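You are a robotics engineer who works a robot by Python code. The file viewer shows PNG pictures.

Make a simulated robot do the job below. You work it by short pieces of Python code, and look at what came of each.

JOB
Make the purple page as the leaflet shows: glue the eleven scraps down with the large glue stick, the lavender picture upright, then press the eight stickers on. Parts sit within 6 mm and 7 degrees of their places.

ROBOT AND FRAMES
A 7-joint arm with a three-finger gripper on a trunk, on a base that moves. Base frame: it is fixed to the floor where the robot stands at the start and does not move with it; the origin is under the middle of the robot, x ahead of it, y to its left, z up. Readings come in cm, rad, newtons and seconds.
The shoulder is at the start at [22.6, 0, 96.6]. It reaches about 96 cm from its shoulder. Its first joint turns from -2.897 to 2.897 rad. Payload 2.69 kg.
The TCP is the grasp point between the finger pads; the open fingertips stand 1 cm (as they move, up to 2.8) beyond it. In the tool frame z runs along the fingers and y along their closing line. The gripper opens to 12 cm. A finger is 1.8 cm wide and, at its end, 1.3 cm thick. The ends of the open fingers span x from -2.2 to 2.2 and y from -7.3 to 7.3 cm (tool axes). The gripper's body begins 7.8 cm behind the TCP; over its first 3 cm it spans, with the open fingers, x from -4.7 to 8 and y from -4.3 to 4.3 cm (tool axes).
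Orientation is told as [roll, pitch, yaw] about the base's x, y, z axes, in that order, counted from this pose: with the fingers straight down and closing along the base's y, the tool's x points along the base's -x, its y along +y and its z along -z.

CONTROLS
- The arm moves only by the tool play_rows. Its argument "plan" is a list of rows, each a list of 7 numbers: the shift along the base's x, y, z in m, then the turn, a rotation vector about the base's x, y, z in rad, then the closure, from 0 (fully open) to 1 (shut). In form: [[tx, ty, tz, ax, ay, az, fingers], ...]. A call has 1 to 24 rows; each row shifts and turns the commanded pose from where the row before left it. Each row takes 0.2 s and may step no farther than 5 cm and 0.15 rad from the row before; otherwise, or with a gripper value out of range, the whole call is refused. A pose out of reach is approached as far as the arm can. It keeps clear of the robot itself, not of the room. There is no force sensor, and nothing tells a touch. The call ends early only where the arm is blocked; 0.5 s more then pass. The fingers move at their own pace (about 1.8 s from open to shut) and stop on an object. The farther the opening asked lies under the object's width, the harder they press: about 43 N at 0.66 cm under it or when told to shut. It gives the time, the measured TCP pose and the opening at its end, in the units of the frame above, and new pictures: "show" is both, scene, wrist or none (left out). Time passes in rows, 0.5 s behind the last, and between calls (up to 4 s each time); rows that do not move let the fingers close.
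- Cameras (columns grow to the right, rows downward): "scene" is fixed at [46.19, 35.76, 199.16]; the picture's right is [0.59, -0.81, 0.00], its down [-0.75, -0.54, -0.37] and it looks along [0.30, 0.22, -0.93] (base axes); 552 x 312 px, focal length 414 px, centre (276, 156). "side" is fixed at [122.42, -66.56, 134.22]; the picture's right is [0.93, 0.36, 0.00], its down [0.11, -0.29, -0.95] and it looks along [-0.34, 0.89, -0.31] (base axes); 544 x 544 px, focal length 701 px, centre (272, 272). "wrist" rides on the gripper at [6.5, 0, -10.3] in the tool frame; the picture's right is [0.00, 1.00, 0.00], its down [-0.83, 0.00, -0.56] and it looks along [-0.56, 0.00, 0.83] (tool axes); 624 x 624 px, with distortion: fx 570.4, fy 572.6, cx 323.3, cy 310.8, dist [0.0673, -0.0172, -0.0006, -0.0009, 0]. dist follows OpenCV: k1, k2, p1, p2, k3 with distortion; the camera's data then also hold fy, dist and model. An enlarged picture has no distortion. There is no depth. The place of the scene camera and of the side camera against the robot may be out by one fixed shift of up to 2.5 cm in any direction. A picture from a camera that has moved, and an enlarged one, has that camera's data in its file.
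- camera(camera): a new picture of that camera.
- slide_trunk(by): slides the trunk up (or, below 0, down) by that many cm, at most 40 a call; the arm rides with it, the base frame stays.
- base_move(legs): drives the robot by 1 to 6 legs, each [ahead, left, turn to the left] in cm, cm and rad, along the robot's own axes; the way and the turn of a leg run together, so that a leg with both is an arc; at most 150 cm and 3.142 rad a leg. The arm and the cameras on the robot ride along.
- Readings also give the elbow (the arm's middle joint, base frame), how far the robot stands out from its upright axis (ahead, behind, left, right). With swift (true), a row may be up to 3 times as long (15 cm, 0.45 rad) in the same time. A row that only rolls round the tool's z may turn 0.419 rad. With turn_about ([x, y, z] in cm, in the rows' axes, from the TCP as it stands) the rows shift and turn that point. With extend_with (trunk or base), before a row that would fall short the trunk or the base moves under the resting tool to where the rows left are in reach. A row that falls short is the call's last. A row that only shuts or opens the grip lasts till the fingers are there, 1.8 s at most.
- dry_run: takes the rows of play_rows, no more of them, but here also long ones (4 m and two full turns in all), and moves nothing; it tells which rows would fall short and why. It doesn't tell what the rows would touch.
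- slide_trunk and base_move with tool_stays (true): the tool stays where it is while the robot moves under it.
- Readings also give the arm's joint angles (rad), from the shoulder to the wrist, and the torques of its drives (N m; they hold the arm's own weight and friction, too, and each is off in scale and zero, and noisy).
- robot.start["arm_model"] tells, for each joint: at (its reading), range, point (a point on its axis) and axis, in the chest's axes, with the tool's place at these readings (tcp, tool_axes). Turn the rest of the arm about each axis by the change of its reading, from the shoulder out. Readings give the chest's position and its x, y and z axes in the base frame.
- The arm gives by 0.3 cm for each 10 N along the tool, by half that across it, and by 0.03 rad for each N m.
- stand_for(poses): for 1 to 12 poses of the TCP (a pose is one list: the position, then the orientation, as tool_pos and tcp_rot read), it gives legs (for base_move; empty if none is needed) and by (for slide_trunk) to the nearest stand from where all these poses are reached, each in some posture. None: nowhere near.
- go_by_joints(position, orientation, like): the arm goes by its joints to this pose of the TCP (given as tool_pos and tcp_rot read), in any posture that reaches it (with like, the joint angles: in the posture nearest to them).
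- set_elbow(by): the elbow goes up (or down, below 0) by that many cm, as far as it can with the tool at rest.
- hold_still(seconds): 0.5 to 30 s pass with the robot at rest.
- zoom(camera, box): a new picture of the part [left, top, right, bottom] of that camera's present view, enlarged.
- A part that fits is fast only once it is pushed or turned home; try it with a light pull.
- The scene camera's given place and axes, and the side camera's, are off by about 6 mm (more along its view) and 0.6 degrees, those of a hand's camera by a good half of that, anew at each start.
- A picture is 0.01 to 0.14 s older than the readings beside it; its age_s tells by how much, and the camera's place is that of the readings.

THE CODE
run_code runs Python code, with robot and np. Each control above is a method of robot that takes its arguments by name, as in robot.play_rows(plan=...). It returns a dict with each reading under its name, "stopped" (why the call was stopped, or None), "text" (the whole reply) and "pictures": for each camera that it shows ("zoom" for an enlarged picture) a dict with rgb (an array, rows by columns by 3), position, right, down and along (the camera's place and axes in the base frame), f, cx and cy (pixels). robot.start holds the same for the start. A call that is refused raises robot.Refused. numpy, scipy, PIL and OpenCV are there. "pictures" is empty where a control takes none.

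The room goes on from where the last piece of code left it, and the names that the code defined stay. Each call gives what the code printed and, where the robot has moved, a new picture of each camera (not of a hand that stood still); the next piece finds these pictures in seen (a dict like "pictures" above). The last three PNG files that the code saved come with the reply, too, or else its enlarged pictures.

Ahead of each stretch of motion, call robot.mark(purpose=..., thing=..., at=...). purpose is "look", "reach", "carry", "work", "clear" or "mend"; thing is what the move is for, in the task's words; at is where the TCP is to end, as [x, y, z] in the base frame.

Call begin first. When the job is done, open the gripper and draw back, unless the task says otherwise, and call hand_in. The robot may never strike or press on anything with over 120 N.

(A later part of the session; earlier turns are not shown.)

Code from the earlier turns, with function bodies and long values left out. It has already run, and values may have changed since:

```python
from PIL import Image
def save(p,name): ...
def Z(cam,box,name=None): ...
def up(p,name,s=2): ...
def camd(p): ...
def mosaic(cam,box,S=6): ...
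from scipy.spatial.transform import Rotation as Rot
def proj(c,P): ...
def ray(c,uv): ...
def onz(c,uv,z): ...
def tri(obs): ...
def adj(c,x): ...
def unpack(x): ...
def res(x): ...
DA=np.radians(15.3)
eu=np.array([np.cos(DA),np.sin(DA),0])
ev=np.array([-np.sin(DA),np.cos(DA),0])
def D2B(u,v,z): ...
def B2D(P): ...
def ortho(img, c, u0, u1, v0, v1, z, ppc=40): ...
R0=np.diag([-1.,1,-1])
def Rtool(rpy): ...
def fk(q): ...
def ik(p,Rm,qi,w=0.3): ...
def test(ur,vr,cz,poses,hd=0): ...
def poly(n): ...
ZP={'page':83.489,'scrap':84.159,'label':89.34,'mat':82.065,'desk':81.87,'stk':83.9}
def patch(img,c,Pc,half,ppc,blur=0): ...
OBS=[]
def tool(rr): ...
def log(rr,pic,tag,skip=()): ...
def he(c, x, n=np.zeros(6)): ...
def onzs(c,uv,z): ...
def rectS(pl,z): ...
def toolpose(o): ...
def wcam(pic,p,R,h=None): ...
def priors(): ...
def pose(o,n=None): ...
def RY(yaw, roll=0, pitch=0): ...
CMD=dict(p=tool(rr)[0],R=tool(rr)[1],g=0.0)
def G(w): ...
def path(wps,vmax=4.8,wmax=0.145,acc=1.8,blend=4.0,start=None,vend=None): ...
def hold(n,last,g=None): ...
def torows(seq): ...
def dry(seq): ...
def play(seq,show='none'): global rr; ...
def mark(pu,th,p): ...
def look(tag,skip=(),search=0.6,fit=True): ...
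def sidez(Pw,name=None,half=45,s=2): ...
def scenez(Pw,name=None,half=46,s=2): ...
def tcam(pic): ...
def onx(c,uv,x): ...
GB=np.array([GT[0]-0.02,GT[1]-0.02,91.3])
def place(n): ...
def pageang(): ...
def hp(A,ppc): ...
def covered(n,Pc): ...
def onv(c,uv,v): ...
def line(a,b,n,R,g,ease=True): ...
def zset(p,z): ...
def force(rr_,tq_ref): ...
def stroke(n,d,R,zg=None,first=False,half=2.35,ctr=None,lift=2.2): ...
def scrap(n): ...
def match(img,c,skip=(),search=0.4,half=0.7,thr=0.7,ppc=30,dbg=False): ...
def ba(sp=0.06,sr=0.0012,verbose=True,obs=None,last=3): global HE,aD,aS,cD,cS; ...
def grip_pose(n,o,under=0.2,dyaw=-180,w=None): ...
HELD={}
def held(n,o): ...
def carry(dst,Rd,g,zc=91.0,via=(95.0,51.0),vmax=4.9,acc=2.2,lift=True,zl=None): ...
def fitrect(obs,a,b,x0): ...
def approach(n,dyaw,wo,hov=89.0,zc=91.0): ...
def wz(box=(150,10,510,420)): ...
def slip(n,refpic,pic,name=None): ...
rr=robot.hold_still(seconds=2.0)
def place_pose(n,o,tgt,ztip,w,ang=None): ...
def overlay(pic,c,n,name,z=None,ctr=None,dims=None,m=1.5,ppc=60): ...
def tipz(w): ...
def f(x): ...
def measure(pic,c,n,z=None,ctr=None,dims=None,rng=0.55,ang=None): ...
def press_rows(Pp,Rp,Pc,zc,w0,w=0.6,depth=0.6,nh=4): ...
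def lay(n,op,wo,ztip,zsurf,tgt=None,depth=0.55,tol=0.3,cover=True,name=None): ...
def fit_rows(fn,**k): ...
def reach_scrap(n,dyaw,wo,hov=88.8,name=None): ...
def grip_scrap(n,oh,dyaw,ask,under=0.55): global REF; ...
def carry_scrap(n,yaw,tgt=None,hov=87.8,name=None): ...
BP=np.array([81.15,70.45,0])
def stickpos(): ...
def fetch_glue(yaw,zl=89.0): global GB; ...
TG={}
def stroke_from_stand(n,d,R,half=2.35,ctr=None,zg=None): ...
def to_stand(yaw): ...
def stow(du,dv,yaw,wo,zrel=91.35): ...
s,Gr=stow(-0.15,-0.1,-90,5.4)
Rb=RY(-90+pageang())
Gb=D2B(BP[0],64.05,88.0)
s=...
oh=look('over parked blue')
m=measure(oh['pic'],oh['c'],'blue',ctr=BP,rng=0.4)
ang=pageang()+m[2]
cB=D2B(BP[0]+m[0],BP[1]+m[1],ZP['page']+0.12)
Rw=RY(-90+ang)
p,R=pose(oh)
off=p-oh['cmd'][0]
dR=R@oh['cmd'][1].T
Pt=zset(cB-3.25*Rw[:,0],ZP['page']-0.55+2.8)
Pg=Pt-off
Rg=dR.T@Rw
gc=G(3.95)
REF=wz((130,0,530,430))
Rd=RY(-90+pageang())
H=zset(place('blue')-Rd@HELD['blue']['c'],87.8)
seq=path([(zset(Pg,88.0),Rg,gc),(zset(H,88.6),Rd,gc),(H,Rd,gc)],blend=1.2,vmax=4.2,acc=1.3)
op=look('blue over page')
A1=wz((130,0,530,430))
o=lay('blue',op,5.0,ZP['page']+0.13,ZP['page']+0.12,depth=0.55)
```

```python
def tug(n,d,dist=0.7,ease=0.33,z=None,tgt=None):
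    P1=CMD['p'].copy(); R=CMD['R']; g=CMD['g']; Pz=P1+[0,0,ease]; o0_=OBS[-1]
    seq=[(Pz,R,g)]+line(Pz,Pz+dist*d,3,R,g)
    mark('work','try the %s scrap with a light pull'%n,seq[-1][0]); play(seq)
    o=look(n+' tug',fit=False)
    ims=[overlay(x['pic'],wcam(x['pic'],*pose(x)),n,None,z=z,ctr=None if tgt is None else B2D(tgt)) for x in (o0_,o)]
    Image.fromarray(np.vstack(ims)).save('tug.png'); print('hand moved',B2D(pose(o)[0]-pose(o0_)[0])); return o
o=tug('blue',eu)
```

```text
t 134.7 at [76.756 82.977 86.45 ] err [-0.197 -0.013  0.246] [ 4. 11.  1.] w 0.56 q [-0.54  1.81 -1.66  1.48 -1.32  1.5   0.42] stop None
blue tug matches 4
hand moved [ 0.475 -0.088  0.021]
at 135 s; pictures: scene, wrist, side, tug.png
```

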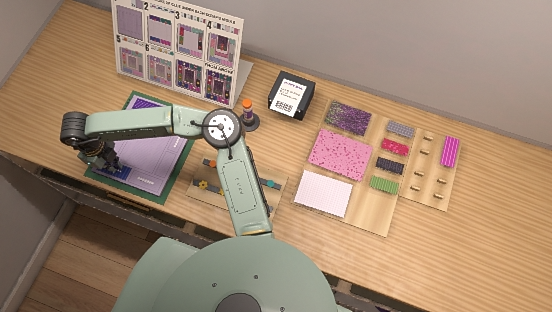

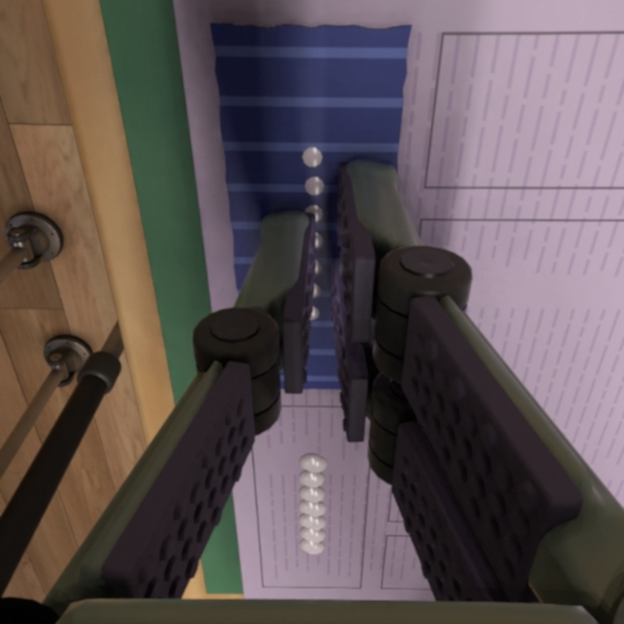

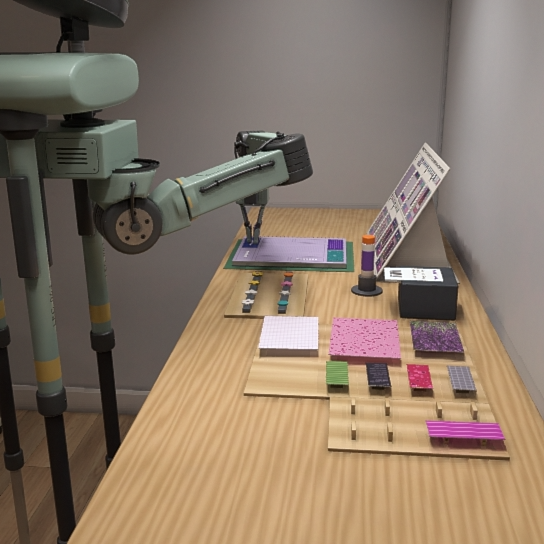

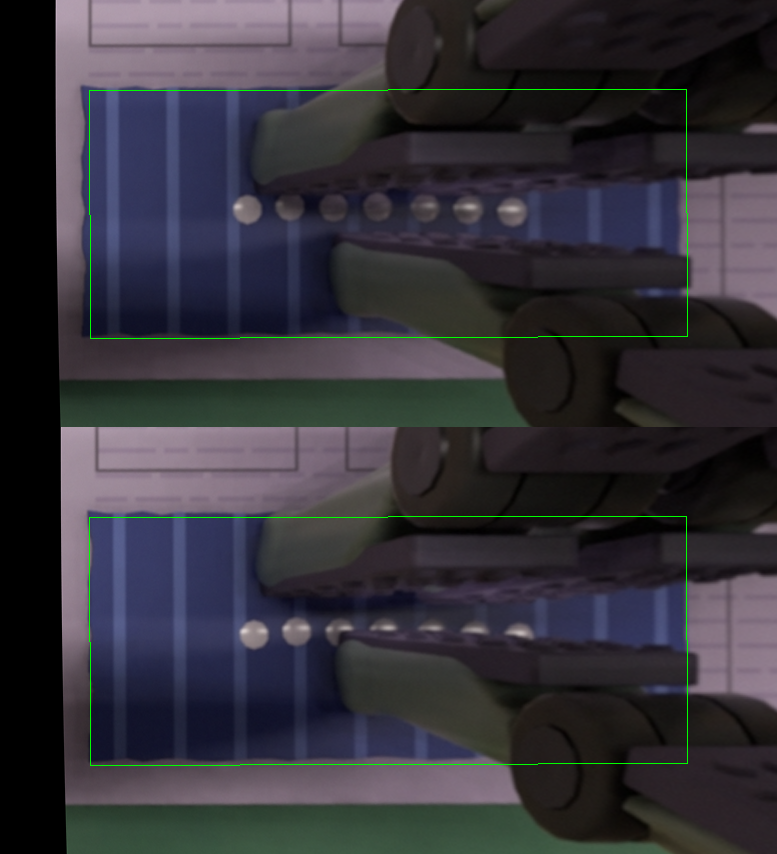

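```python
def carry_scrap(n,yaw,tgt=None,hov=87.8,name=None):
    tgt=place(n) if tgt is None else tgt
    Rd=RY(yaw+pageang()); H=zset(tgt-Rd@HELD[n]['c'],hov-2.8+tipz(rr['gripper_width'])); w0=rr['gripper_width']
    seq=fit_rows(lambda **k:carry(H,Rd,CMD['g'],zc=90.0,zl=88.8,via=(97.0,51),**k))
    if 'every row' not in dry(seq): raise RuntimeError('reach')
    mark('carry','%s scrap'%(name or n),H-[0,0,1.4]); play(seq)
    o=look(n+' over page'); 
    if np.abs(o.get('n',np.zeros(6))[:3]).max()>0.2: o['m']=[]; o['n']=np.zeros(6); ba(verbose=False); print('matches dropped')
    print('off',B2D(pose(o)[0]-CMD['p']))
    if rr['gripper_width']<w0-0.1: raise RuntimeError('lost')
    p,R=pose(o); c=B2D(p+R@HELD[n]['c']); m=measure(o['pic'],wcam(o['pic'],p,R),n,z=c[2],ctr=c,rng=0.35)
    if max(abs(m[0]),abs(m[1]))>0.2 or abs(m[2])>2: raise RuntimeError('slipped?')
    return o
oh=reach_scrap('magenta',-180,5.6)
og=grip_scrap('magenta',oh,-180,3.95)
op=carry_scrap('magenta',-90); print({k:round(rr['time_s']-v) for k,v in TG.items()})
o=lay('magenta',op,5.0,ZP['page']+0.13,ZP['page']+0.12,depth=0.55); print({k:round(rr['time_s']-v) for k,v in TG.items()})
```

```text
24 rows: every row is in reach
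t 140.0 at [117.375 -10.556  88.67 ] err [ 0.037 -0.106 -0.107] [-1.  4.  1.] w 5.62 q [ 0.96  1.74 -1.64  0.74 -1.41  1.65 -0.24] stop None
over magenta matches 1
rms 0.407 HE [ 0.257 -0.091 -0.224] [-1.694 -1.61  12.239] Z [83.537 84.255 89.506 84.018] 0.027
  over stand 21 [ 0.009 -0.064  0.059] [-0.804  0.126 -0.015]
  blue over page 8 [-0.101  0.079  0.013] [-0.332  0.122  0.331]
  blue laid 12 [ 0.043  0.016 -0.055] [ 0.161 -0.093  0.373]
off [-0.033 -0.129 -0.106]
t 142.1 at [117.301 -10.37   86.49 ] err [-0.07  -0.049 -0.001] [ 3. -0.  3.] w 4.16 q [ 0.97  1.71 -1.64  0.78 -1.42  1.61 -0.22] stop None
grip magenta matches 0
in tool [0.001 0.001 2.132] yaw off -179.99905301319052
magenta off: du -0.12 dv 0.02 cm, 0.1 deg (inliers 29/44)
held [-0.121 -0.024  2.132] w 4.16
24 rows: every row is in reach
t 147.4 at [76.355 72.305 87.63 ] err [ 0.041 -0.21  -0.17 ] [-1.  2. -1.] w 4.16 q [-0.26  1.85 -1.56  1.89 -1.3   1.49  0.56] stop None
magenta over page matches 3
rms 0.405 HE [ 0.258 -0.092 -0.224] [-1.694 -1.622 12.222] Z [83.541 84.258 89.509 84.021] 0.027
  over stand 21 [ 0.009 -0.064  0.059] [-0.805  0.125 -0.017]
  blue over page 8 [-0.1    0.079  0.012] [-0.327  0.122  0.324]
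  blue laid 12 [ 0.044  0.016 -0.055] [ 0.159 -0.094  0.385]
off [ 0.   -0.19 -0.23]
magenta off: du -0.00 dv 0.01 cm, 0.2 deg (inliers 30/53)
{'blue': 38, 'magenta': 35, 'grey': 31}
t 148.8 at [76.373 72.559 86.5  ] err [ 0.059 -0.146 -0.2  ] [-0.  3. -1.] w 5.05 q [-0.27  1.84 -1.58  1.89 -1.32  1.48  0.56] stop None
magenta laid matches 1
rms 0.406 HE [ 0.258 -0.092 -0.224] [-1.699 -1.652 12.225] Z [83.539 84.257 89.507 84.02 ] 0.027
  over stand 21 [ 0.009 -0.064  0.059] [-0.807  0.123 -0.018]
  blue over page 8 [-0.101  0.079  0.012] [-0.329  0.123  0.329]
  blue laid 12 [ 0.044  0.016 -0.055] [ 0.165 -0.095  0.383]
magenta off: du 0.09 dv 0.07 cm, -0.3 deg (inliers 18/31)
t 150.9 at [76.245 72.469 86.37 ] err [-0.045 -0.114  0.318] [ 0.  1. -1.] w 0.25 q [-0.27  1.83 -1.58  1.89 -1.33  1.48  0.56] stop None
press N 8.483024309625822
magenta pressed matches 4
{'blue': 41, 'magenta': 38, 'grey': 35}
at 151 s; pictures: scene, wrist, side, ov_magenta.png
```

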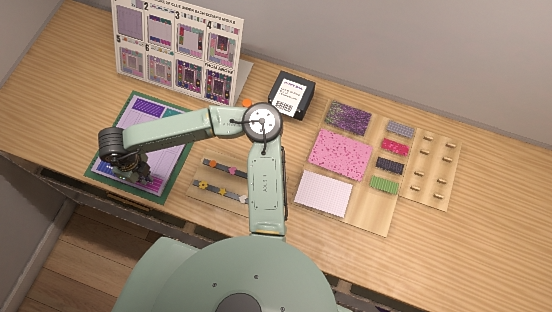

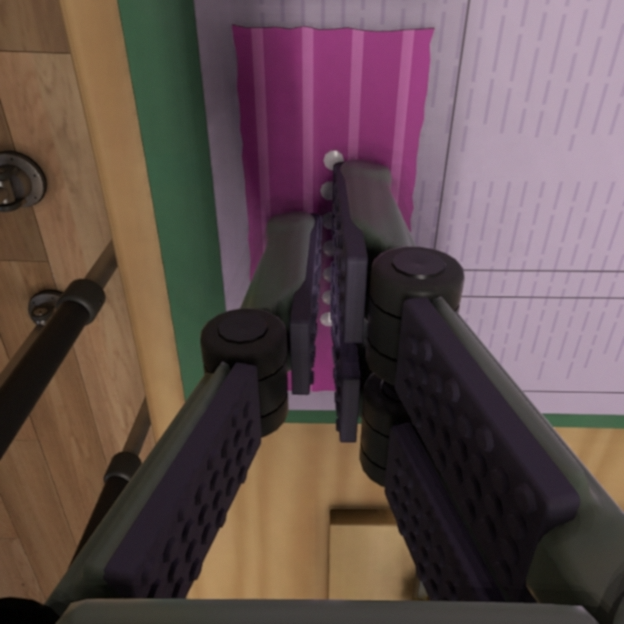

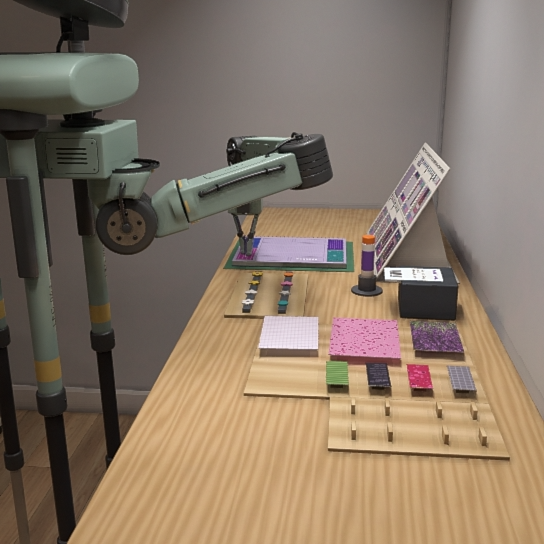

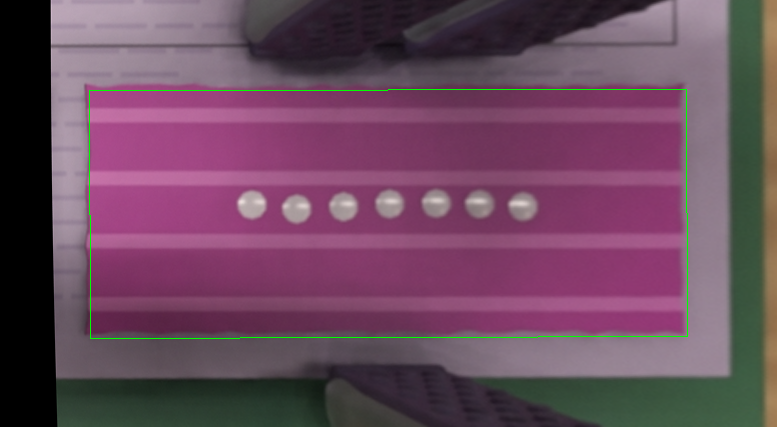

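```python
o=tug('magenta',eu)
oh=reach_scrap('grey',-90,5.0)
og=grip_scrap('grey',oh,-90,3.37)
op=carry_scrap('grey',0); print({k:round(rr['time_s']-v) for k,v in TG.items()})
o=lay('grey',op,4.4,ZP['page']+0.13,ZP['page']+0.12,depth=0.55); print({k:round(rr['time_s']-v) for k,v in TG.items()})
```

```text
t 152.1 at [76.817 72.437 86.36 ] err [-0.174 -0.146 -0.022] [-1.  5. -1.] w 0.2 q [-0.26  1.83 -1.58  1.88 -1.32  1.48  0.55] stop None
magenta tug matches 5
hand moved [ 0.534 -0.035 -0.071]
21 rows: every row is in reach
t 156.7 at [119.359   5.261  88.89 ] err [-0.004 -0.271  0.07 ] [-3.  5. -2.] w 5.05 q [ 0.94  1.68 -1.48  1.15 -1.5   1.7  -1.33] stop None
over grey matches 22
rms 0.403 HE [ 0.26  -0.088 -0.224] [-1.706 -1.687 12.207] Z [83.541 84.26  89.511 84.023] 0.026
  blue laid 12 [ 0.039  0.016 -0.054] [ 0.16  -0.09   0.345]
  magenta tug 5 [0.046 0.01  0.034] [-0.005 -0.158  0.225]
  over grey 22 [ 0.023  0.054 -0.068] [0.188 0.176 0.813]
off [-0.019 -0.228 -0.061]
t 158.9 at [119.489   5.547  86.22 ] err [ 0.11  -0.204 -0.231] [-3. -0. -1.] w 3.56 q [ 0.95  1.65 -1.5   1.18 -1.52  1.66 -1.32] stop None
grip grey matches 2
in tool [ 0.    -0.001  2.129] yaw off -89.9991163389776
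grey off: du -0.03 dv -0.15 cm, 0.1 deg (inliers 21/45)
held [-0.146 -0.028  2.129] w 3.56
19 rows: every row is in reach
t 163.1 at [91.669 69.048 87.65 ] err [-0.083 -0.225 -0.15 ] [-4. -2. -2.] w 3.56 q [-0.06  1.7  -1.48  1.71 -1.43  1.65 -1.37] stop None
grey over page matches 1
rms 0.404 HE [ 0.26  -0.088 -0.225] [-1.75  -1.684 12.198] Z [83.54  84.259 89.509 84.022] 0.026
  blue laid 12 [ 0.039  0.016 -0.054] [ 0.162 -0.091  0.341]
  magenta tug 5 [0.046 0.011 0.034] [-0.005 -0.158  0.225]
  over grey 22 [ 0.023  0.054 -0.068] [0.186 0.177 0.814]
off [-0.121 -0.209 -0.108]
grey off: du -0.01 dv -0.00 cm, 0.0 deg (inliers 12/43)
{'blue': 53, 'magenta': 50, 'grey': 47}
t 164.5 at [91.896 69.235 86.45 ] err [ 0.023 -0.246 -0.127] [ 3.  0. -3.] w 4.4 q [-0.06  1.68 -1.49  1.71 -1.44  1.63 -1.38] stop None
grey laid matches 1
rms 0.405 HE [ 0.26  -0.088 -0.225] [-1.773 -1.695 12.196] Z [83.54  84.259 89.51  84.022] 0.026
  blue laid 12 [ 0.039  0.016 -0.054] [ 0.156 -0.091  0.356]
  magenta tug 5 [0.046 0.011 0.034] [-0.005 -0.158  0.224]
  over grey 22 [ 0.023  0.055 -0.068] [0.19  0.178 0.813]
grey off: du -0.10 dv 0.07 cm, 0.1 deg (inliers 24/36)
t 166.4 at [91.951 69.282 86.48 ] err [-0.067 -0.173  0.552] [ 4. -2. -3.] w 0.63 q [-0.06  1.68 -1.49  1.71 -1.45  1.62 -1.38] stop None
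press N 10.582077326526191
grey pressed matches 4
{'blue': 57, 'magenta': 54, 'grey': 50}
at 166 s; pictures: scene, wrist, side, tug.png, ov_grey.png
```

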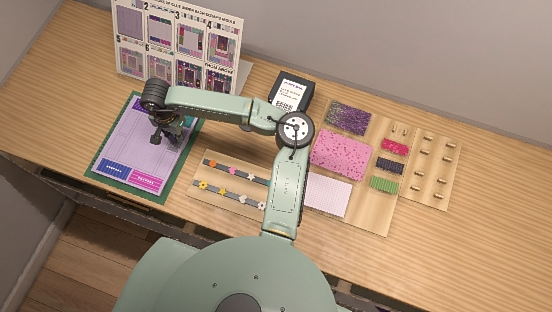

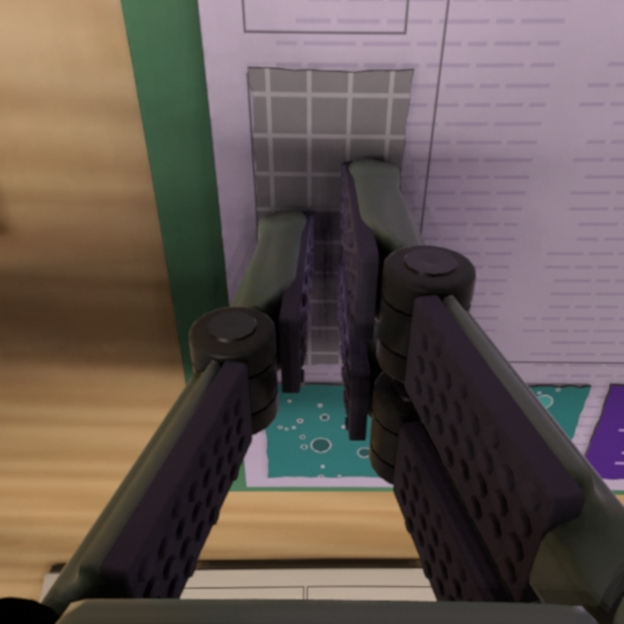

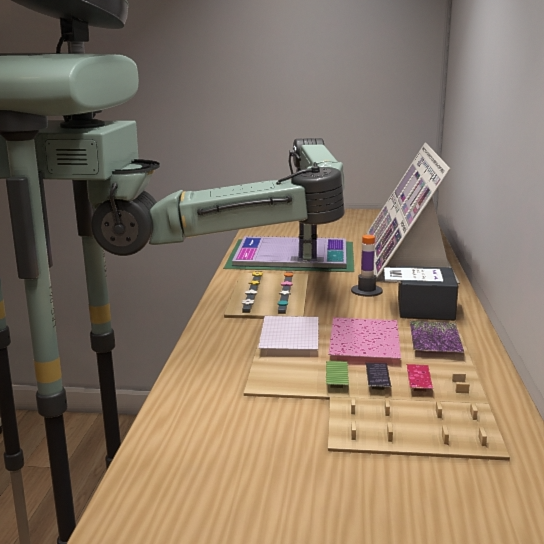

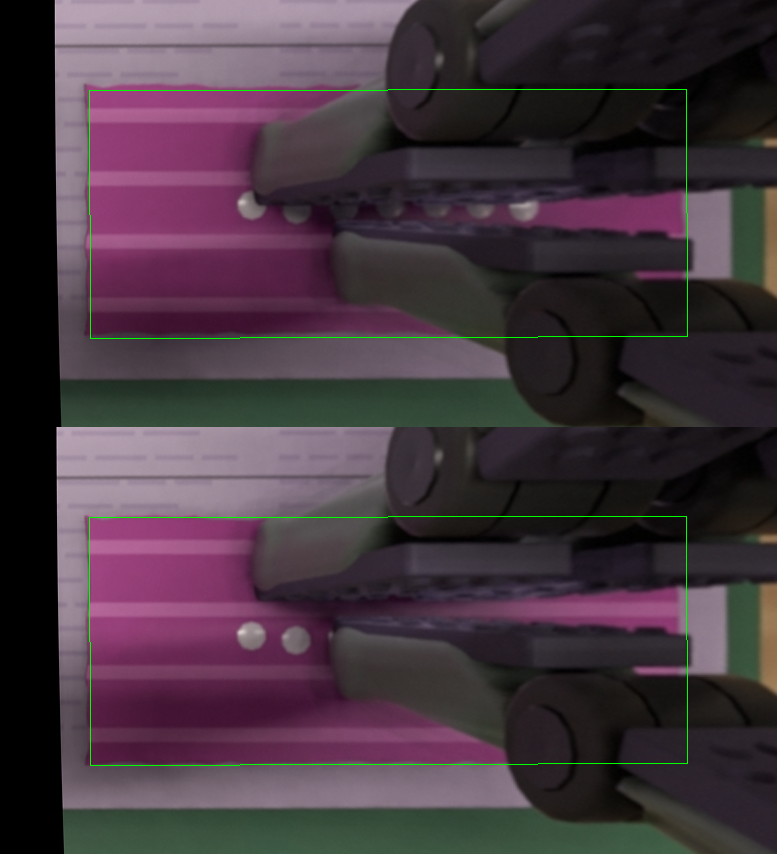

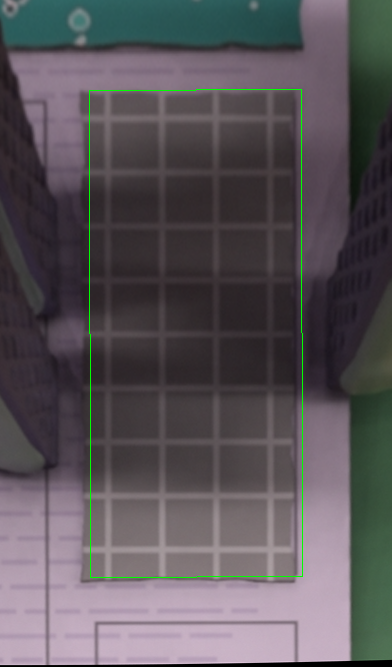

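```python
def cur_off(k=3):
    L=[pose(o)[0]-o['cmd'][0] for o in OBS if 'cmd' in o and not any(t in o['tag'] for t in('press','tug','drag','stroke'))][-k:]
    return np.mean(L,0)
print(B2D(cur_off()))
def fetch_glue(yaw,zl=89.0):
    global GB
    off=cur_off(); off=0.7*off
    GB=zset(stickpos()+D2B(-0.03,-0.03,0),91.3)-off; p0=CMD['p']; R=RY(yaw); go=G(6.0); d=(GB-p0); d[2]=0; L=np.linalg.norm(d); d/=L
    rv=Rot.from_matrix(R@CMD['R'].T).as_rotvec(); Rt=lambda t: Rot.from_rotvec(rv*t).as_matrix()@CMD['R']
    seq=path([(zset(p0,max(zl,p0[2]+2.5)),CMD['R'],CMD['g']),(zset(GB-7.5*d,99.3),Rt(0.7),go),(zset(GB,99.6),R,go),(GB,R,go)],blend=2.6,vmax=4.5,acc=1.5)
    seq+=[(GB,R,G(2.0))]*3
    if 'every row' not in dry(seq): raise RuntimeError('reach')
    mark('reach','glue stick',GB); play(seq); print('stick w',rr['gripper_width'])
    o=look('stick gripped',fit=False); return o
ogl=fetch_glue(-90); ZG=GB[2]+0.0; print(B2D(pose(ogl)[0]),B2D(GB))
```

```text
[-0.054 -0.21  -0.097]
20 rows: every row is in reach
t 171.7 at [106.128  51.449  91.21 ] err [ 0.017  0.009 -0.158] [-1.  4. -4.] w 2.76 q [ 0.39  1.8  -1.48  1.69 -1.33  1.63 -0.26] stop None
stick w 2.76
stick gripped matches 0
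[106.22   51.419  91.256] [106.11   51.44   91.368]
at 172 s; pictures: scene, wrist, side
```

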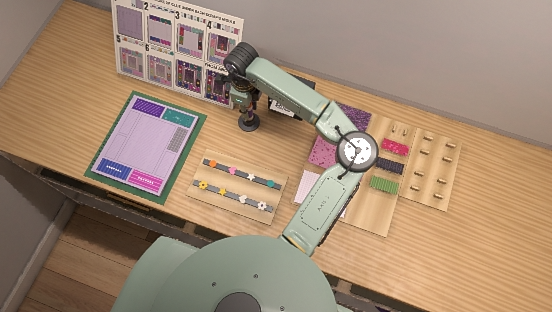

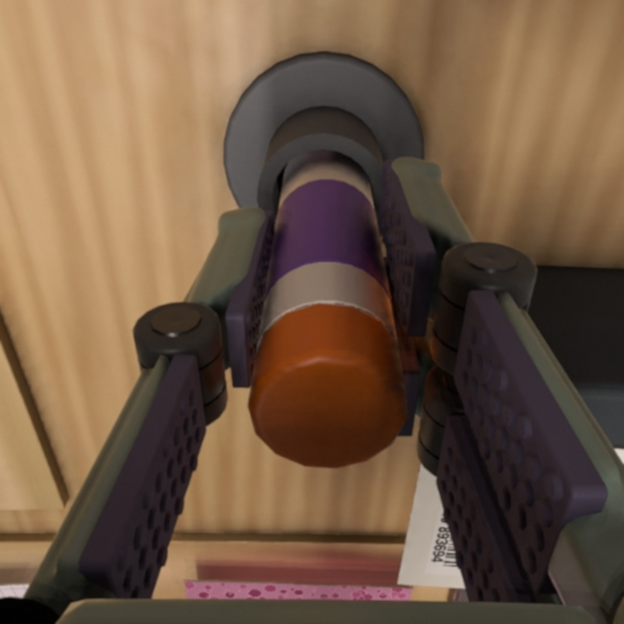

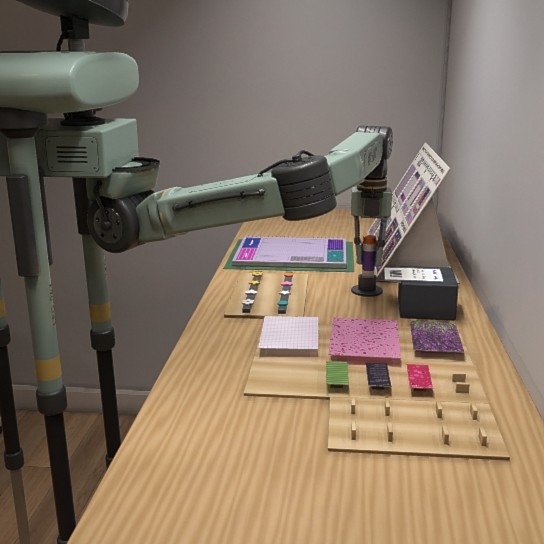

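```python
ZG=91.25; cmp_=D2B(0.05,0.15,0)
seq,B=stroke_from_stand('red',-eu,RY(-90),ctr=place('red')+cmp_)
if 'every row' not in dry(seq): raise RuntimeError
mark('work','glue stroke for the red scrap',B); play(seq); TG['red']=rr['time_s']-1.8
for n,d in(('green',-eu),('black',eu)):
    seq,B=stroke(n,d,RY(-90),ctr=place(n)+cmp_)
    if 'every row' not in dry(seq): raise RuntimeError
    mark('work','glue stroke for the %s scrap'%n,B); play(seq); TG[n]=rr['time_s']-1.8
GB=GB+D2B(-0.15,-0.12,0)
o,a_,b_=to_stand(-90); ba(last=1); print(B2D(pose(o)[0]))
a=sidez(place('pink'),'pg.png',half=60)
```

```text
20 rows: every row is in reach
t 176.0 at [89.442 86.225 91.61 ] err [ 0.096 -0.164  0.36 ] [ 1. -8. -5.] w 2.76 q [-0.6   1.81 -1.63  1.02 -1.35  1.65  0.04] stop None
13 rows: every row is in reach
t 178.9 at [80.717 86.238 91.66 ] err [ 0.116 -0.123  0.41 ] [ 4. -5. -3.] w 2.76 q [-0.61  1.83 -1.61  1.23 -1.32  1.62  0.26] stop None
16 rows: every row is in reach
t 182.5 at [85.517 69.259 91.57 ] err [-0.14  -0.106  0.32 ] [-1. 10. -1.] w 2.76 q [-0.08  1.85 -1.48  1.81 -1.27  1.58  0.33] stop None
11 rows: every row is in reach
t 185.1 at [105.987  51.125  94.91 ] err [ 0.026 -0.195 -0.09 ] [-3.  3. -2.] w 2.72 q [ 0.39  1.81 -1.4   1.66 -1.31  1.72 -0.26] stop None
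over stand matches 21
tcp [105.958  51.149  94.984] at grip [106.22   51.418  91.254]
rms 0.4 HE [ 0.259 -0.086 -0.226] [-1.866 -1.668 12.216] Z [83.54  84.26  89.511 84.023] 0.026
  over stand 21 [ 0.002  0.022 -0.033] [0.447 0.352 0.167]
[105.965  51.17   94.952]
at 185 s; pictures: scene, wrist, side, stand.png, pg.png
```

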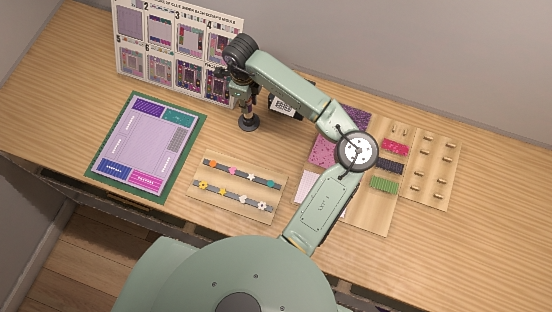

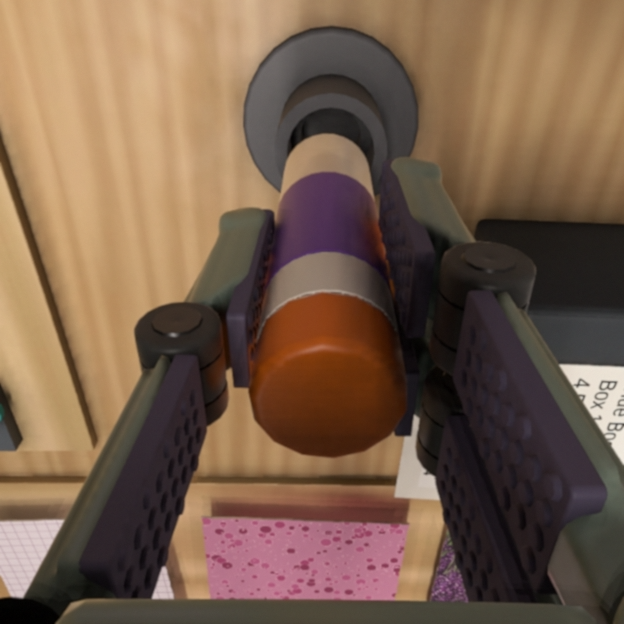

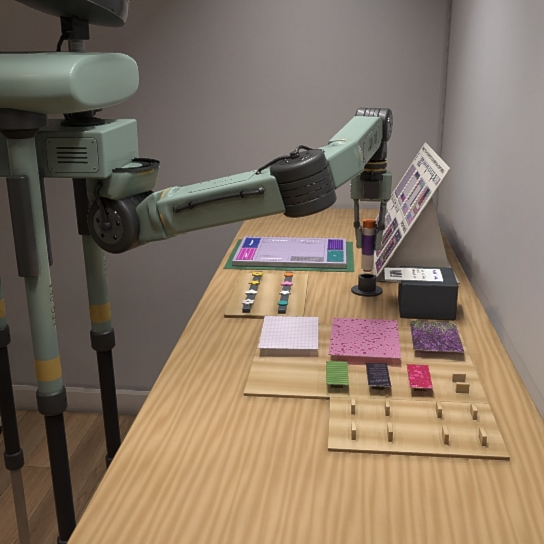

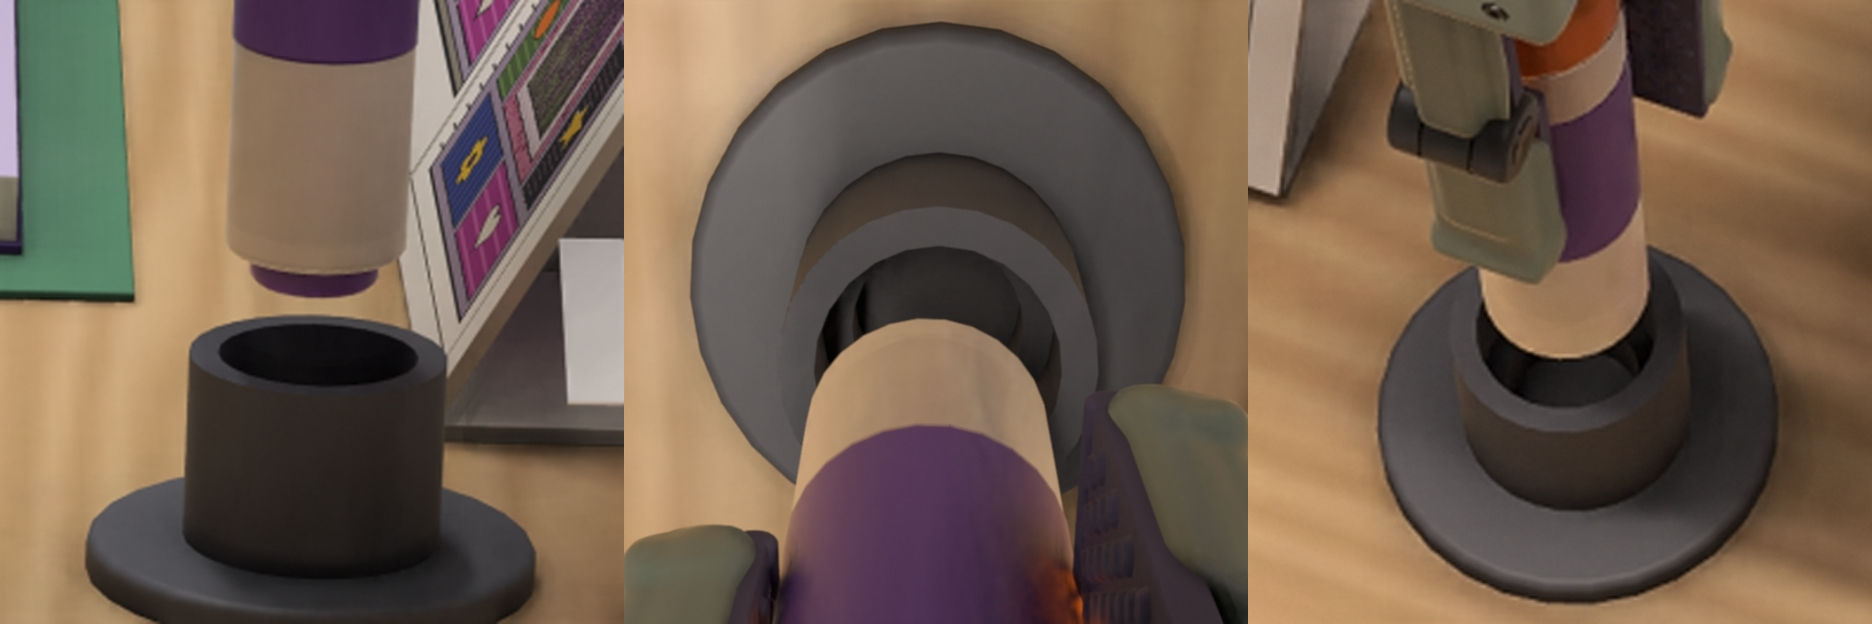

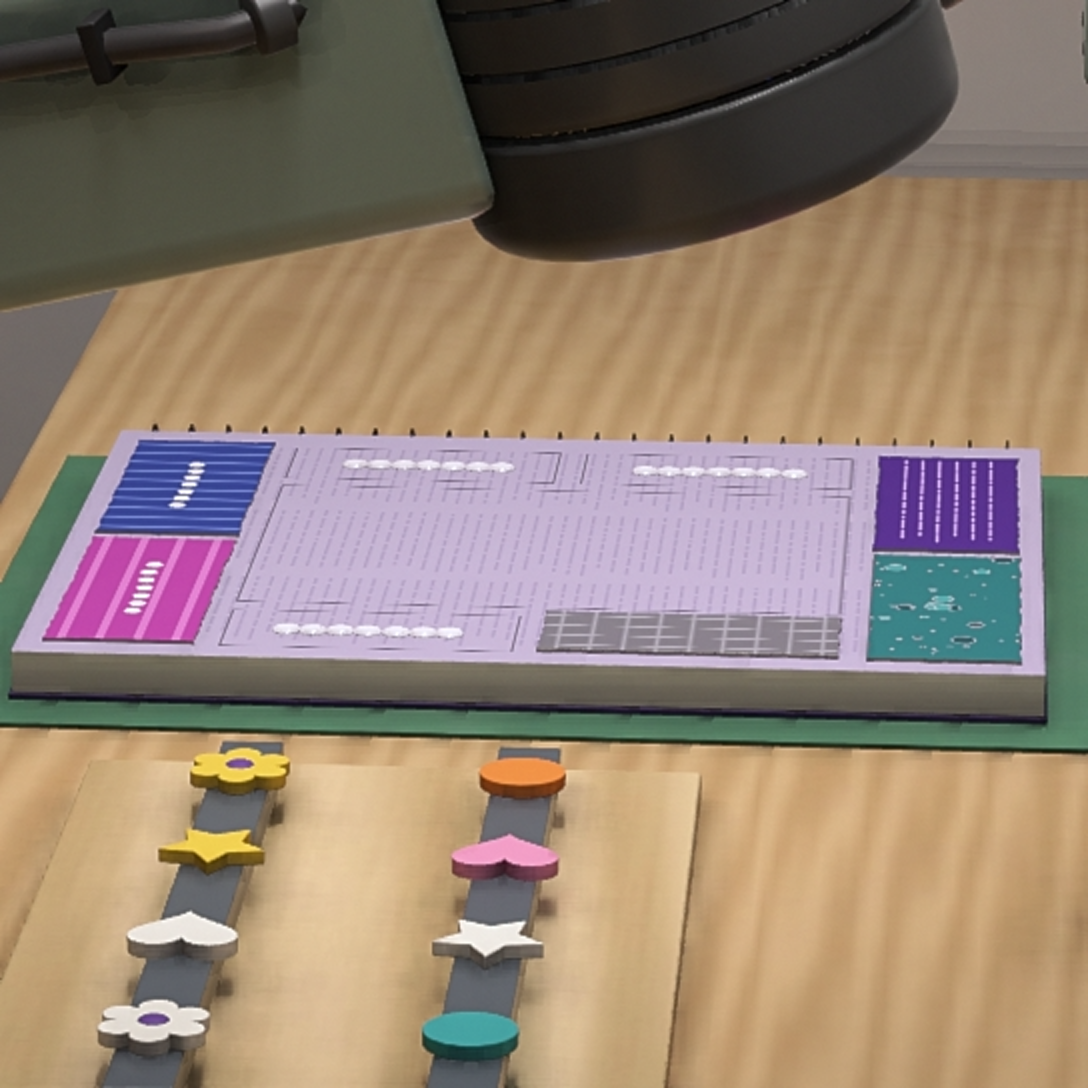

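```python
s,Gr=stow(0.1,0.08,-90,5.0,zrel=91.48)
def from_stand(s,Gr,n,dyaw,wo,hov=88.8):
    c,a,b,ang=scrap(n); H=zset(c,hov-2.75+tipz(wo)); R0_=CMD['R']; Rd=RY(dyaw+ang); g=G(wo)
    rv=Rot.from_matrix(Rd@R0_.T).as_rotvec(); Rt=lambda t: Rot.from_rotvec(rv*t).as_matrix()@R0_
    s=s+path([(zset(Gr,99.6),R0_,CMD['g'] if False else s[-1][2]),(zset(Gr+0.25*(H-Gr),99.0),Rt(0.25),g),(zset(H,H[2]+2.0),Rd,g),(H,Rd,g)],start=s[-1],blend=2.5,acc=1.8,vmax=4.8)
    if 'every row' not in dry(s): raise RuntimeError('reach')
    return s,H
s,H=from_stand(s,Gr,'red',-90,5.0)
mark('reach','red scrap',zset(H,86.3)); play(s); oh=look('over red'); print('off',B2D(pose(oh)[0]-CMD['p']))
og=grip_scrap('red',oh,-90,3.37,under=0.6)
op=carry_scrap('red',0); print({k:round(rr['time_s']-v) for k,v in TG.items()})
o=lay('red',op,4.4,ZP['page']+0.13,ZP['page']+0.12,depth=0.55); print({k:round(rr['time_s']-v) for k,v in TG.items()})
```

```text
t 186.6 at [106.069  51.31   91.35 ] err [ 0.008 -0.09  -0.13 ] [-2.  4. -2.] w 2.72 q [ 0.39  1.77 -1.45  1.69 -1.35  1.67 -0.25] stop None
F [1.488 0.834 0.006]
17 rows: every row is in reach
t 190.9 at [113.017   5.275  88.77 ] err [ 0.143 -0.263 -0.05 ] [-2. -1. -2.] w 5.01 q [ 1.13  1.71 -1.49  1.46 -1.44  1.67 -1.22] stop None
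over red matches 25
rms 0.397 HE [ 0.26  -0.087 -0.226] [-1.862 -1.654 12.331] Z [83.542 84.262 89.513 84.025] 0.026
  over grey 22 [ 0.028  0.054 -0.066] [0.184 0.15  0.785]
  over stand 21 [ 0.004  0.022 -0.032] [0.443 0.324 0.171]
  over red 25 [-0.038 -0.001 -0.033] [0.048 0.351 0.379]
off [ 0.094 -0.278 -0.11 ]
t 193.4 at [112.865   5.627  86.38 ] err [ 0.08  -0.189 -0.071] [-4. -1. -0.] w 3.57 q [ 1.14  1.68 -1.52  1.49 -1.47  1.63 -1.21] stop None
grip red matches 6
in tool [-0.11   0.047  2.09 ] yaw off -90.03765636513042
red off: du -0.07 dv -0.04 cm, -0.1 deg (inliers 27/45)
held [-0.148 -0.021  2.09 ] w 3.57
22 rows: every row is in reach
t 198.4 at [91.695 86.386 87.61 ] err [-0.004  0.126 -0.19 ] [-6. -3. -1.] w 3.57 q [-0.59  1.72 -1.6   0.98 -1.43  1.63 -1.58] stop None
red over page matches 1
rms 0.399 HE [ 0.26  -0.085 -0.226] [-1.821 -1.562 12.259] Z [83.543 84.263 89.513 84.026] 0.026
  over stand 21 [ 0.002  0.021 -0.031] [0.434 0.329 0.154]
  over red 25 [-0.044 -0.005 -0.032] [0.044 0.361 0.382]
  grip red 6 [ 0.04   0.028 -0.024] [ 0.043 -0.089 -0.006]
off [-0.02   0.03  -0.175]
red off: du -0.03 dv 0.01 cm, -0.1 deg (inliers 31/40)
{'blue': 89, 'magenta': 86, 'grey': 82, 'red': 24, 'green': 21, 'black': 18}
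t 199.9 at [91.752 86.101 86.43 ] err [ 0.032 -0.129 -0.218] [-1.  0. -2.] w 4.37 q [-0.57  1.71 -1.61  1.   -1.44  1.61 -1.57] stop None
red laid matches 0
rms 0.397 HE [ 0.26  -0.086 -0.226] [-1.824 -1.556 12.269] Z [83.542 84.263 89.513 84.026] 0.026
  over stand 21 [ 0.002  0.021 -0.031] [0.435 0.33  0.153]
  over red 25 [-0.044 -0.005 -0.032] [0.043 0.362 0.38 ]
  grip red 6 [ 0.04   0.028 -0.024] [ 0.043 -0.089 -0.007]
red off: du -0.03 dv -0.10 cm, -0.2 deg (inliers 42/44)
t 201.8 at [92.028 86.087 86.44 ] err [ 0.16  -0.121  0.442] [ 3. -1.  0.] w 0.64 q [-0.57  1.7  -1.61  1.   -1.44  1.61 -1.58] stop None
press N 8.503372168825267
red pressed matches 2
{'blue': 92, 'magenta': 89, 'grey': 86, 'red': 28, 'green': 25, 'black': 21}
at 202 s; pictures: scene, wrist, side, ov_red.png
```

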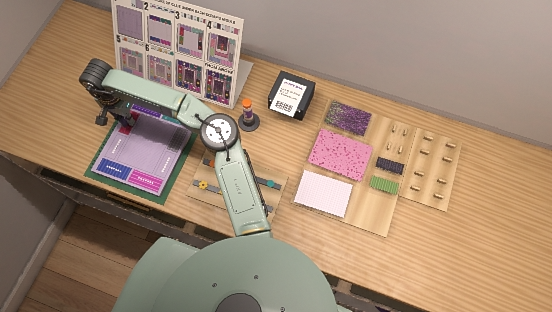

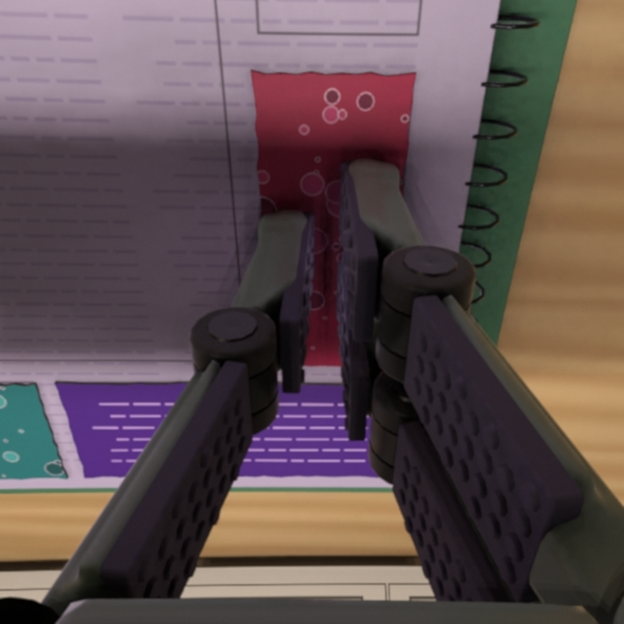

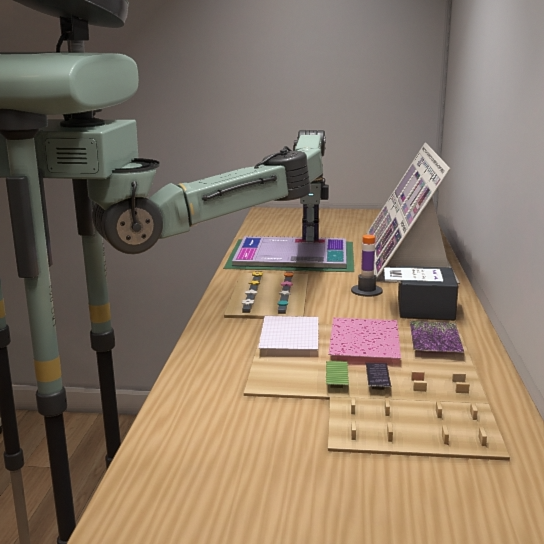

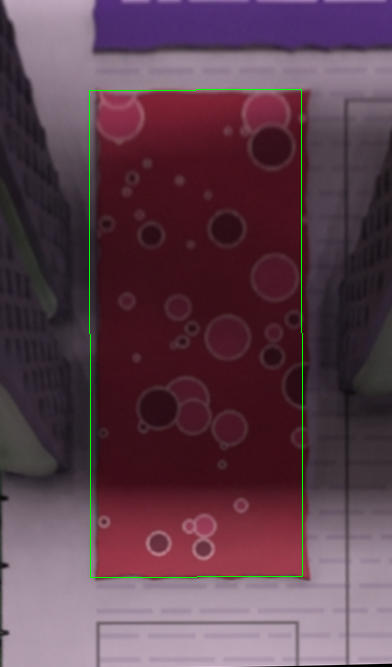

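```python
oh=reach_scrap('green',-90,5.0)
og=grip_scrap('green',oh,-90,3.35,under=0.6)
op=carry_scrap('green',0)
o=lay('green',op,4.4,ZP['page']+0.13,ZP['page']+0.12,depth=0.6); print({k:round(rr['time_s']-v) for k,v in TG.items()})
```

```text
22 rows: every row is in reach
t 206.6 at [99.764  5.261 88.53 ] err [-0.124 -0.297 -0.29 ] [-0.  8.  1.] w 5.01 q [ 1.48  1.68 -1.41  1.92 -1.41  1.69 -1.14] stop None
over green matches 3
rms 0.398 HE [ 0.261 -0.085 -0.226] [-1.822 -1.561 12.256] Z [83.542 84.262 89.513 84.025] 0.026
  over stand 21 [ 0.002  0.021 -0.031] [0.434 0.332 0.153]
  over red 25 [-0.044 -0.005 -0.032] [0.044 0.361 0.376]
  grip red 6 [ 0.039  0.028 -0.024] [ 0.042 -0.089 -0.01 ]
off [-0.042 -0.305 -0.238]
t 209.0 at [99.988  5.511 86.47 ] err [ 0.058 -0.352 -0.109] [-4.  1.  2.] w 3.6 q [ 1.48  1.66 -1.45  1.95 -1.45  1.65 -1.12] stop None
grip green matches 1
in tool [ 0.    -0.001  2.079] yaw off -90.0006507872228
green off: du -0.01 dv 0.00 cm, 0.0 deg (inliers 26/43)
held [ 0.005 -0.011  2.079] w 3.6
22 rows: every row is in reach
t 213.8 at [82.995 85.811 87.57 ] err [-0.062 -0.411 -0.23 ] [-5. -0.  1.] w 3.6 q [-0.58  1.74 -1.6   1.22 -1.4   1.61 -1.35] stop None
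green over page matches 3
rms 0.398 HE [ 0.262 -0.084 -0.226] [-1.833 -1.534 12.28 ] Z [83.542 84.262 89.513 84.025] 0.026
  over stand 21 [ 0.002  0.021 -0.031] [0.435 0.332 0.153]
  over red 25 [-0.044 -0.005 -0.032] [0.044 0.362 0.376]
  grip red 6 [ 0.039  0.029 -0.024] [ 0.043 -0.089 -0.01 ]
off [-0.147 -0.329 -0.206]
green off: du -0.03 dv 0.01 cm, 0.1 deg (inliers 31/38)
t 215.3 at [83.311 86.285 86.55 ] err [ 0.107 -0.266 -0.128] [1. 0. 3.] w 4.41 q [-0.58  1.73 -1.61  1.22 -1.42  1.59 -1.35] stop None
green laid matches 5
rms 0.396 HE [ 0.264 -0.083 -0.227] [-1.817 -1.496 12.266] Z [83.542 84.262 89.512 84.025] 0.026
  over red 25 [-0.044 -0.006 -0.033] [0.044 0.36  0.381]
  grip red 6 [ 0.039  0.028 -0.025] [ 0.046 -0.091 -0.009]
  green laid 5 [-0.019 -0.018  0.044] [ 0.001 -0.202 -0.062]
green off: du 0.18 dv 0.09 cm, -0.1 deg (inliers 46/46)
t 217.2 at [83.307 86.348 86.34 ] err [ 0.11  -0.192  0.363] [ 2. -0.  1.] w 0.63 q [-0.58  1.72 -1.61  1.23 -1.42  1.58 -1.34] stop None
press N 8.141301771314167
green pressed matches 3
{'blue': 107, 'magenta': 104, 'grey': 101, 'red': 43, 'green': 40, 'black': 36}
at 217 s; pictures: scene, wrist, side, ov_green.png
```

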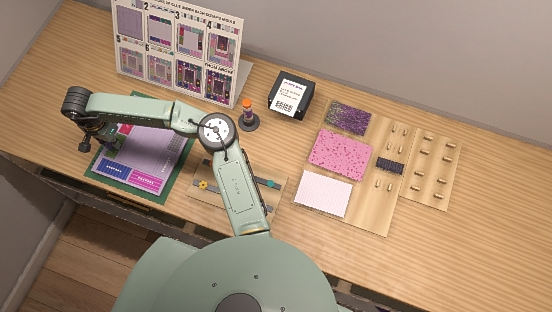

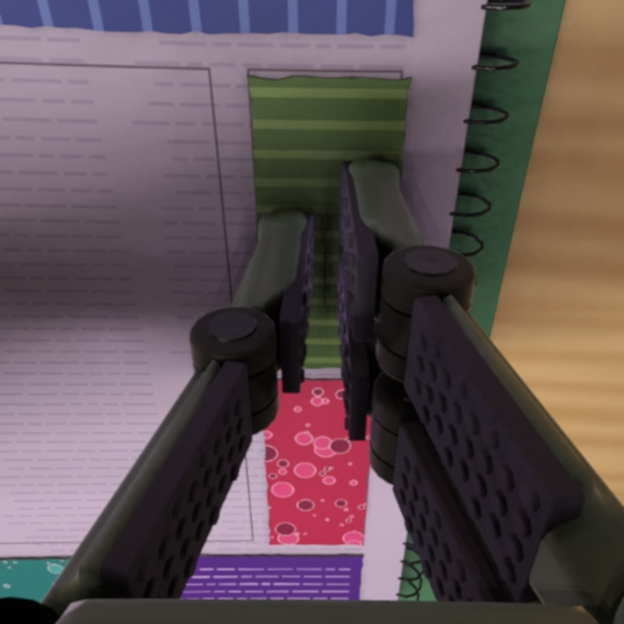

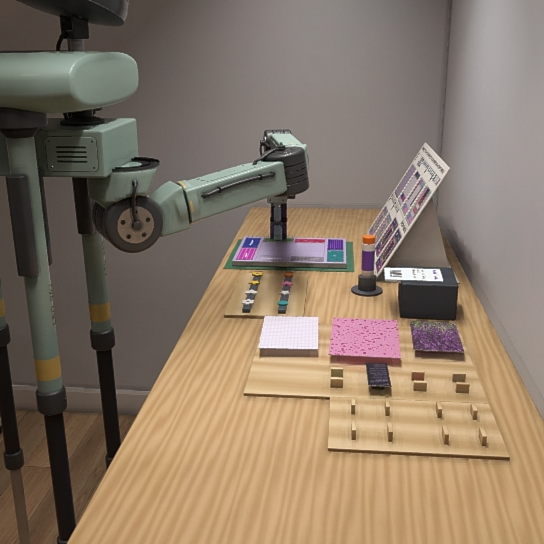

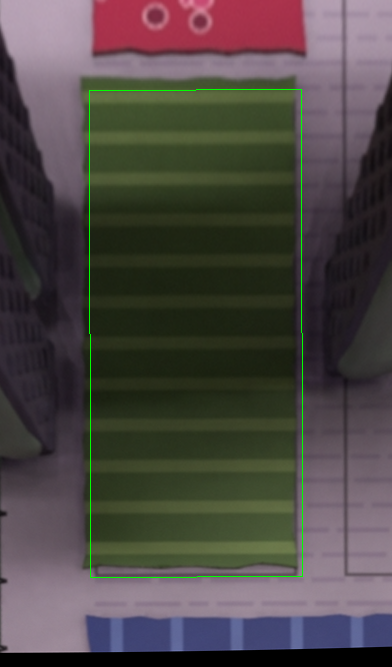

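```python
def settled_off(k=4):
    L=[pose(o)[0]-o['cmd'][0] for o in OBS if 'cmd' in o and ('laid' in o['tag'])][-k:]
    return np.mean(L,0)
def place_pose(n,o,tgt,ztip,w,ang=None):
    h=HELD[n]; p,R=pose(o); off=0.4*(p-o['cmd'][0])+0.6*settled_off(2); dR=R@o['cmd'][1].T
    dR=Rot.from_rotvec(0.4*Rot.from_matrix(dR).as_rotvec()).as_matrix()
    ang=pageang() if ang is None else ang
    Rd=RY(90+ang)@h['R'].T
    yaw=np.degrees(Rot.from_matrix(Rd@R0.T).as_euler('xyz')[2]-DA); Rd=RY(yaw)
    Pd=zset(tgt-Rd@h['c'],ztip+tipz(w))
    return Pd-off,dR.T@Rd
print(B2D(settled_off(2)))
oh=reach_scrap('black',-90,5.0)
og=grip_scrap('black',oh,-90,3.35,under=0.6)
op=carry_scrap('black',0); print({k:round(rr['time_s']-v) for k,v in TG.items()})
o=lay('black',op,4.4,ZP['page']+0.13,ZP['page']+0.12,depth=0.6); print({k:round(rr['time_s']-v) for k,v in TG.items()})
```

```text
[ 0.017 -0.2   -0.162]
23 rows: every row is in reach
t 222.2 at [106.361   5.157  88.6  ] err [-0.009 -0.404 -0.22 ] [-3.  4.  1.] w 4.96 q [ 1.31  1.71 -1.46  1.71 -1.41  1.66 -1.19] stop None
over black matches 18
rms 0.398 HE [ 0.268 -0.081 -0.229] [-1.83  -1.479 12.253] Z [83.539 84.259 89.51  84.022] 0.026
  grip red 6 [ 0.042  0.023 -0.025] [ 0.048 -0.093  0.001]
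  green laid 5 [-0.018 -0.017  0.043] [ 0.001 -0.197 -0.072]
  over black 18 [-0.014  0.063  0.042] [-0.01   0.053  0.03 ]
off [ 0.055 -0.309 -0.179]
t 224.4 at [106.272   5.554  86.39 ] err [-0.043 -0.31  -0.127] [-1.  0. -2.] w 3.59 q [ 1.32  1.69 -1.49  1.74 -1.44  1.63 -1.17] stop None
grip black matches 0
in tool [-0.    -0.     2.078] yaw off -89.99958011589358
black off: du -0.01 dv -0.00 cm, -0.1 deg (inliers 35/45)
held [-0.001 -0.006  2.078] w 3.59
19 rows: every row is in reach
t 228.6 at [83.029 68.996 87.75 ] err [-0.079 -0.226 -0.05 ] [-1. -3. -3.] w 3.59 q [-0.1   1.79 -1.51  1.9  -1.35  1.56 -1.15] stop None
black over page matches 4
rms 0.398 HE [ 0.267 -0.081 -0.229] [-1.822 -1.487 12.24 ] Z [83.539 84.259 89.51  84.022] 0.026
  grip red 6 [ 0.042  0.023 -0.025] [ 0.048 -0.093  0.001]
  green laid 5 [-0.018 -0.017  0.043] [ 0.002 -0.198 -0.072]
  over black 18 [-0.013  0.063  0.042] [-0.009  0.052  0.029]
off [-0.029 -0.223 -0.082]
black off: du 0.01 dv 0.00 cm, -0.3 deg (inliers 36/40)
{'blue': 119, 'magenta': 116, 'grey': 112, 'red': 54, 'green': 52, 'black': 48}
t 230.1 at [83.049 69.146 86.4  ] err [-0.06  -0.286 -0.199] [-2. -3. -4.] w 4.45 q [-0.11  1.77 -1.53  1.9  -1.37  1.54 -1.14] stop None
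black laid matches 4
rms 0.398 HE [ 0.268 -0.082 -0.229] [-1.82  -1.509 12.234] Z [83.538 84.258 89.509 84.021] 0.026
  grip red 6 [ 0.042  0.023 -0.025] [ 0.048 -0.093  0.002]
  green laid 5 [-0.018 -0.017  0.043] [ 0.001 -0.198 -0.072]
  over black 18 [-0.013  0.063  0.042] [-0.01   0.052  0.03 ]
black off: du -0.05 dv -0.03 cm, -0.3 deg (inliers 45/45)
t 232.0 at [83.121 69.22  86.38 ] err [-0.016 -0.22   0.528] [ 3. -1. -5.] w 0.69 q [-0.11  1.77 -1.54  1.9  -1.37  1.54 -1.15] stop None
press N 14.146636810170492
black pressed matches 4
{'blue': 122, 'magenta': 119, 'grey': 116, 'red': 58, 'green': 55, 'black': 51}
at 232 s; pictures: scene, wrist, side, ov_black.png
```

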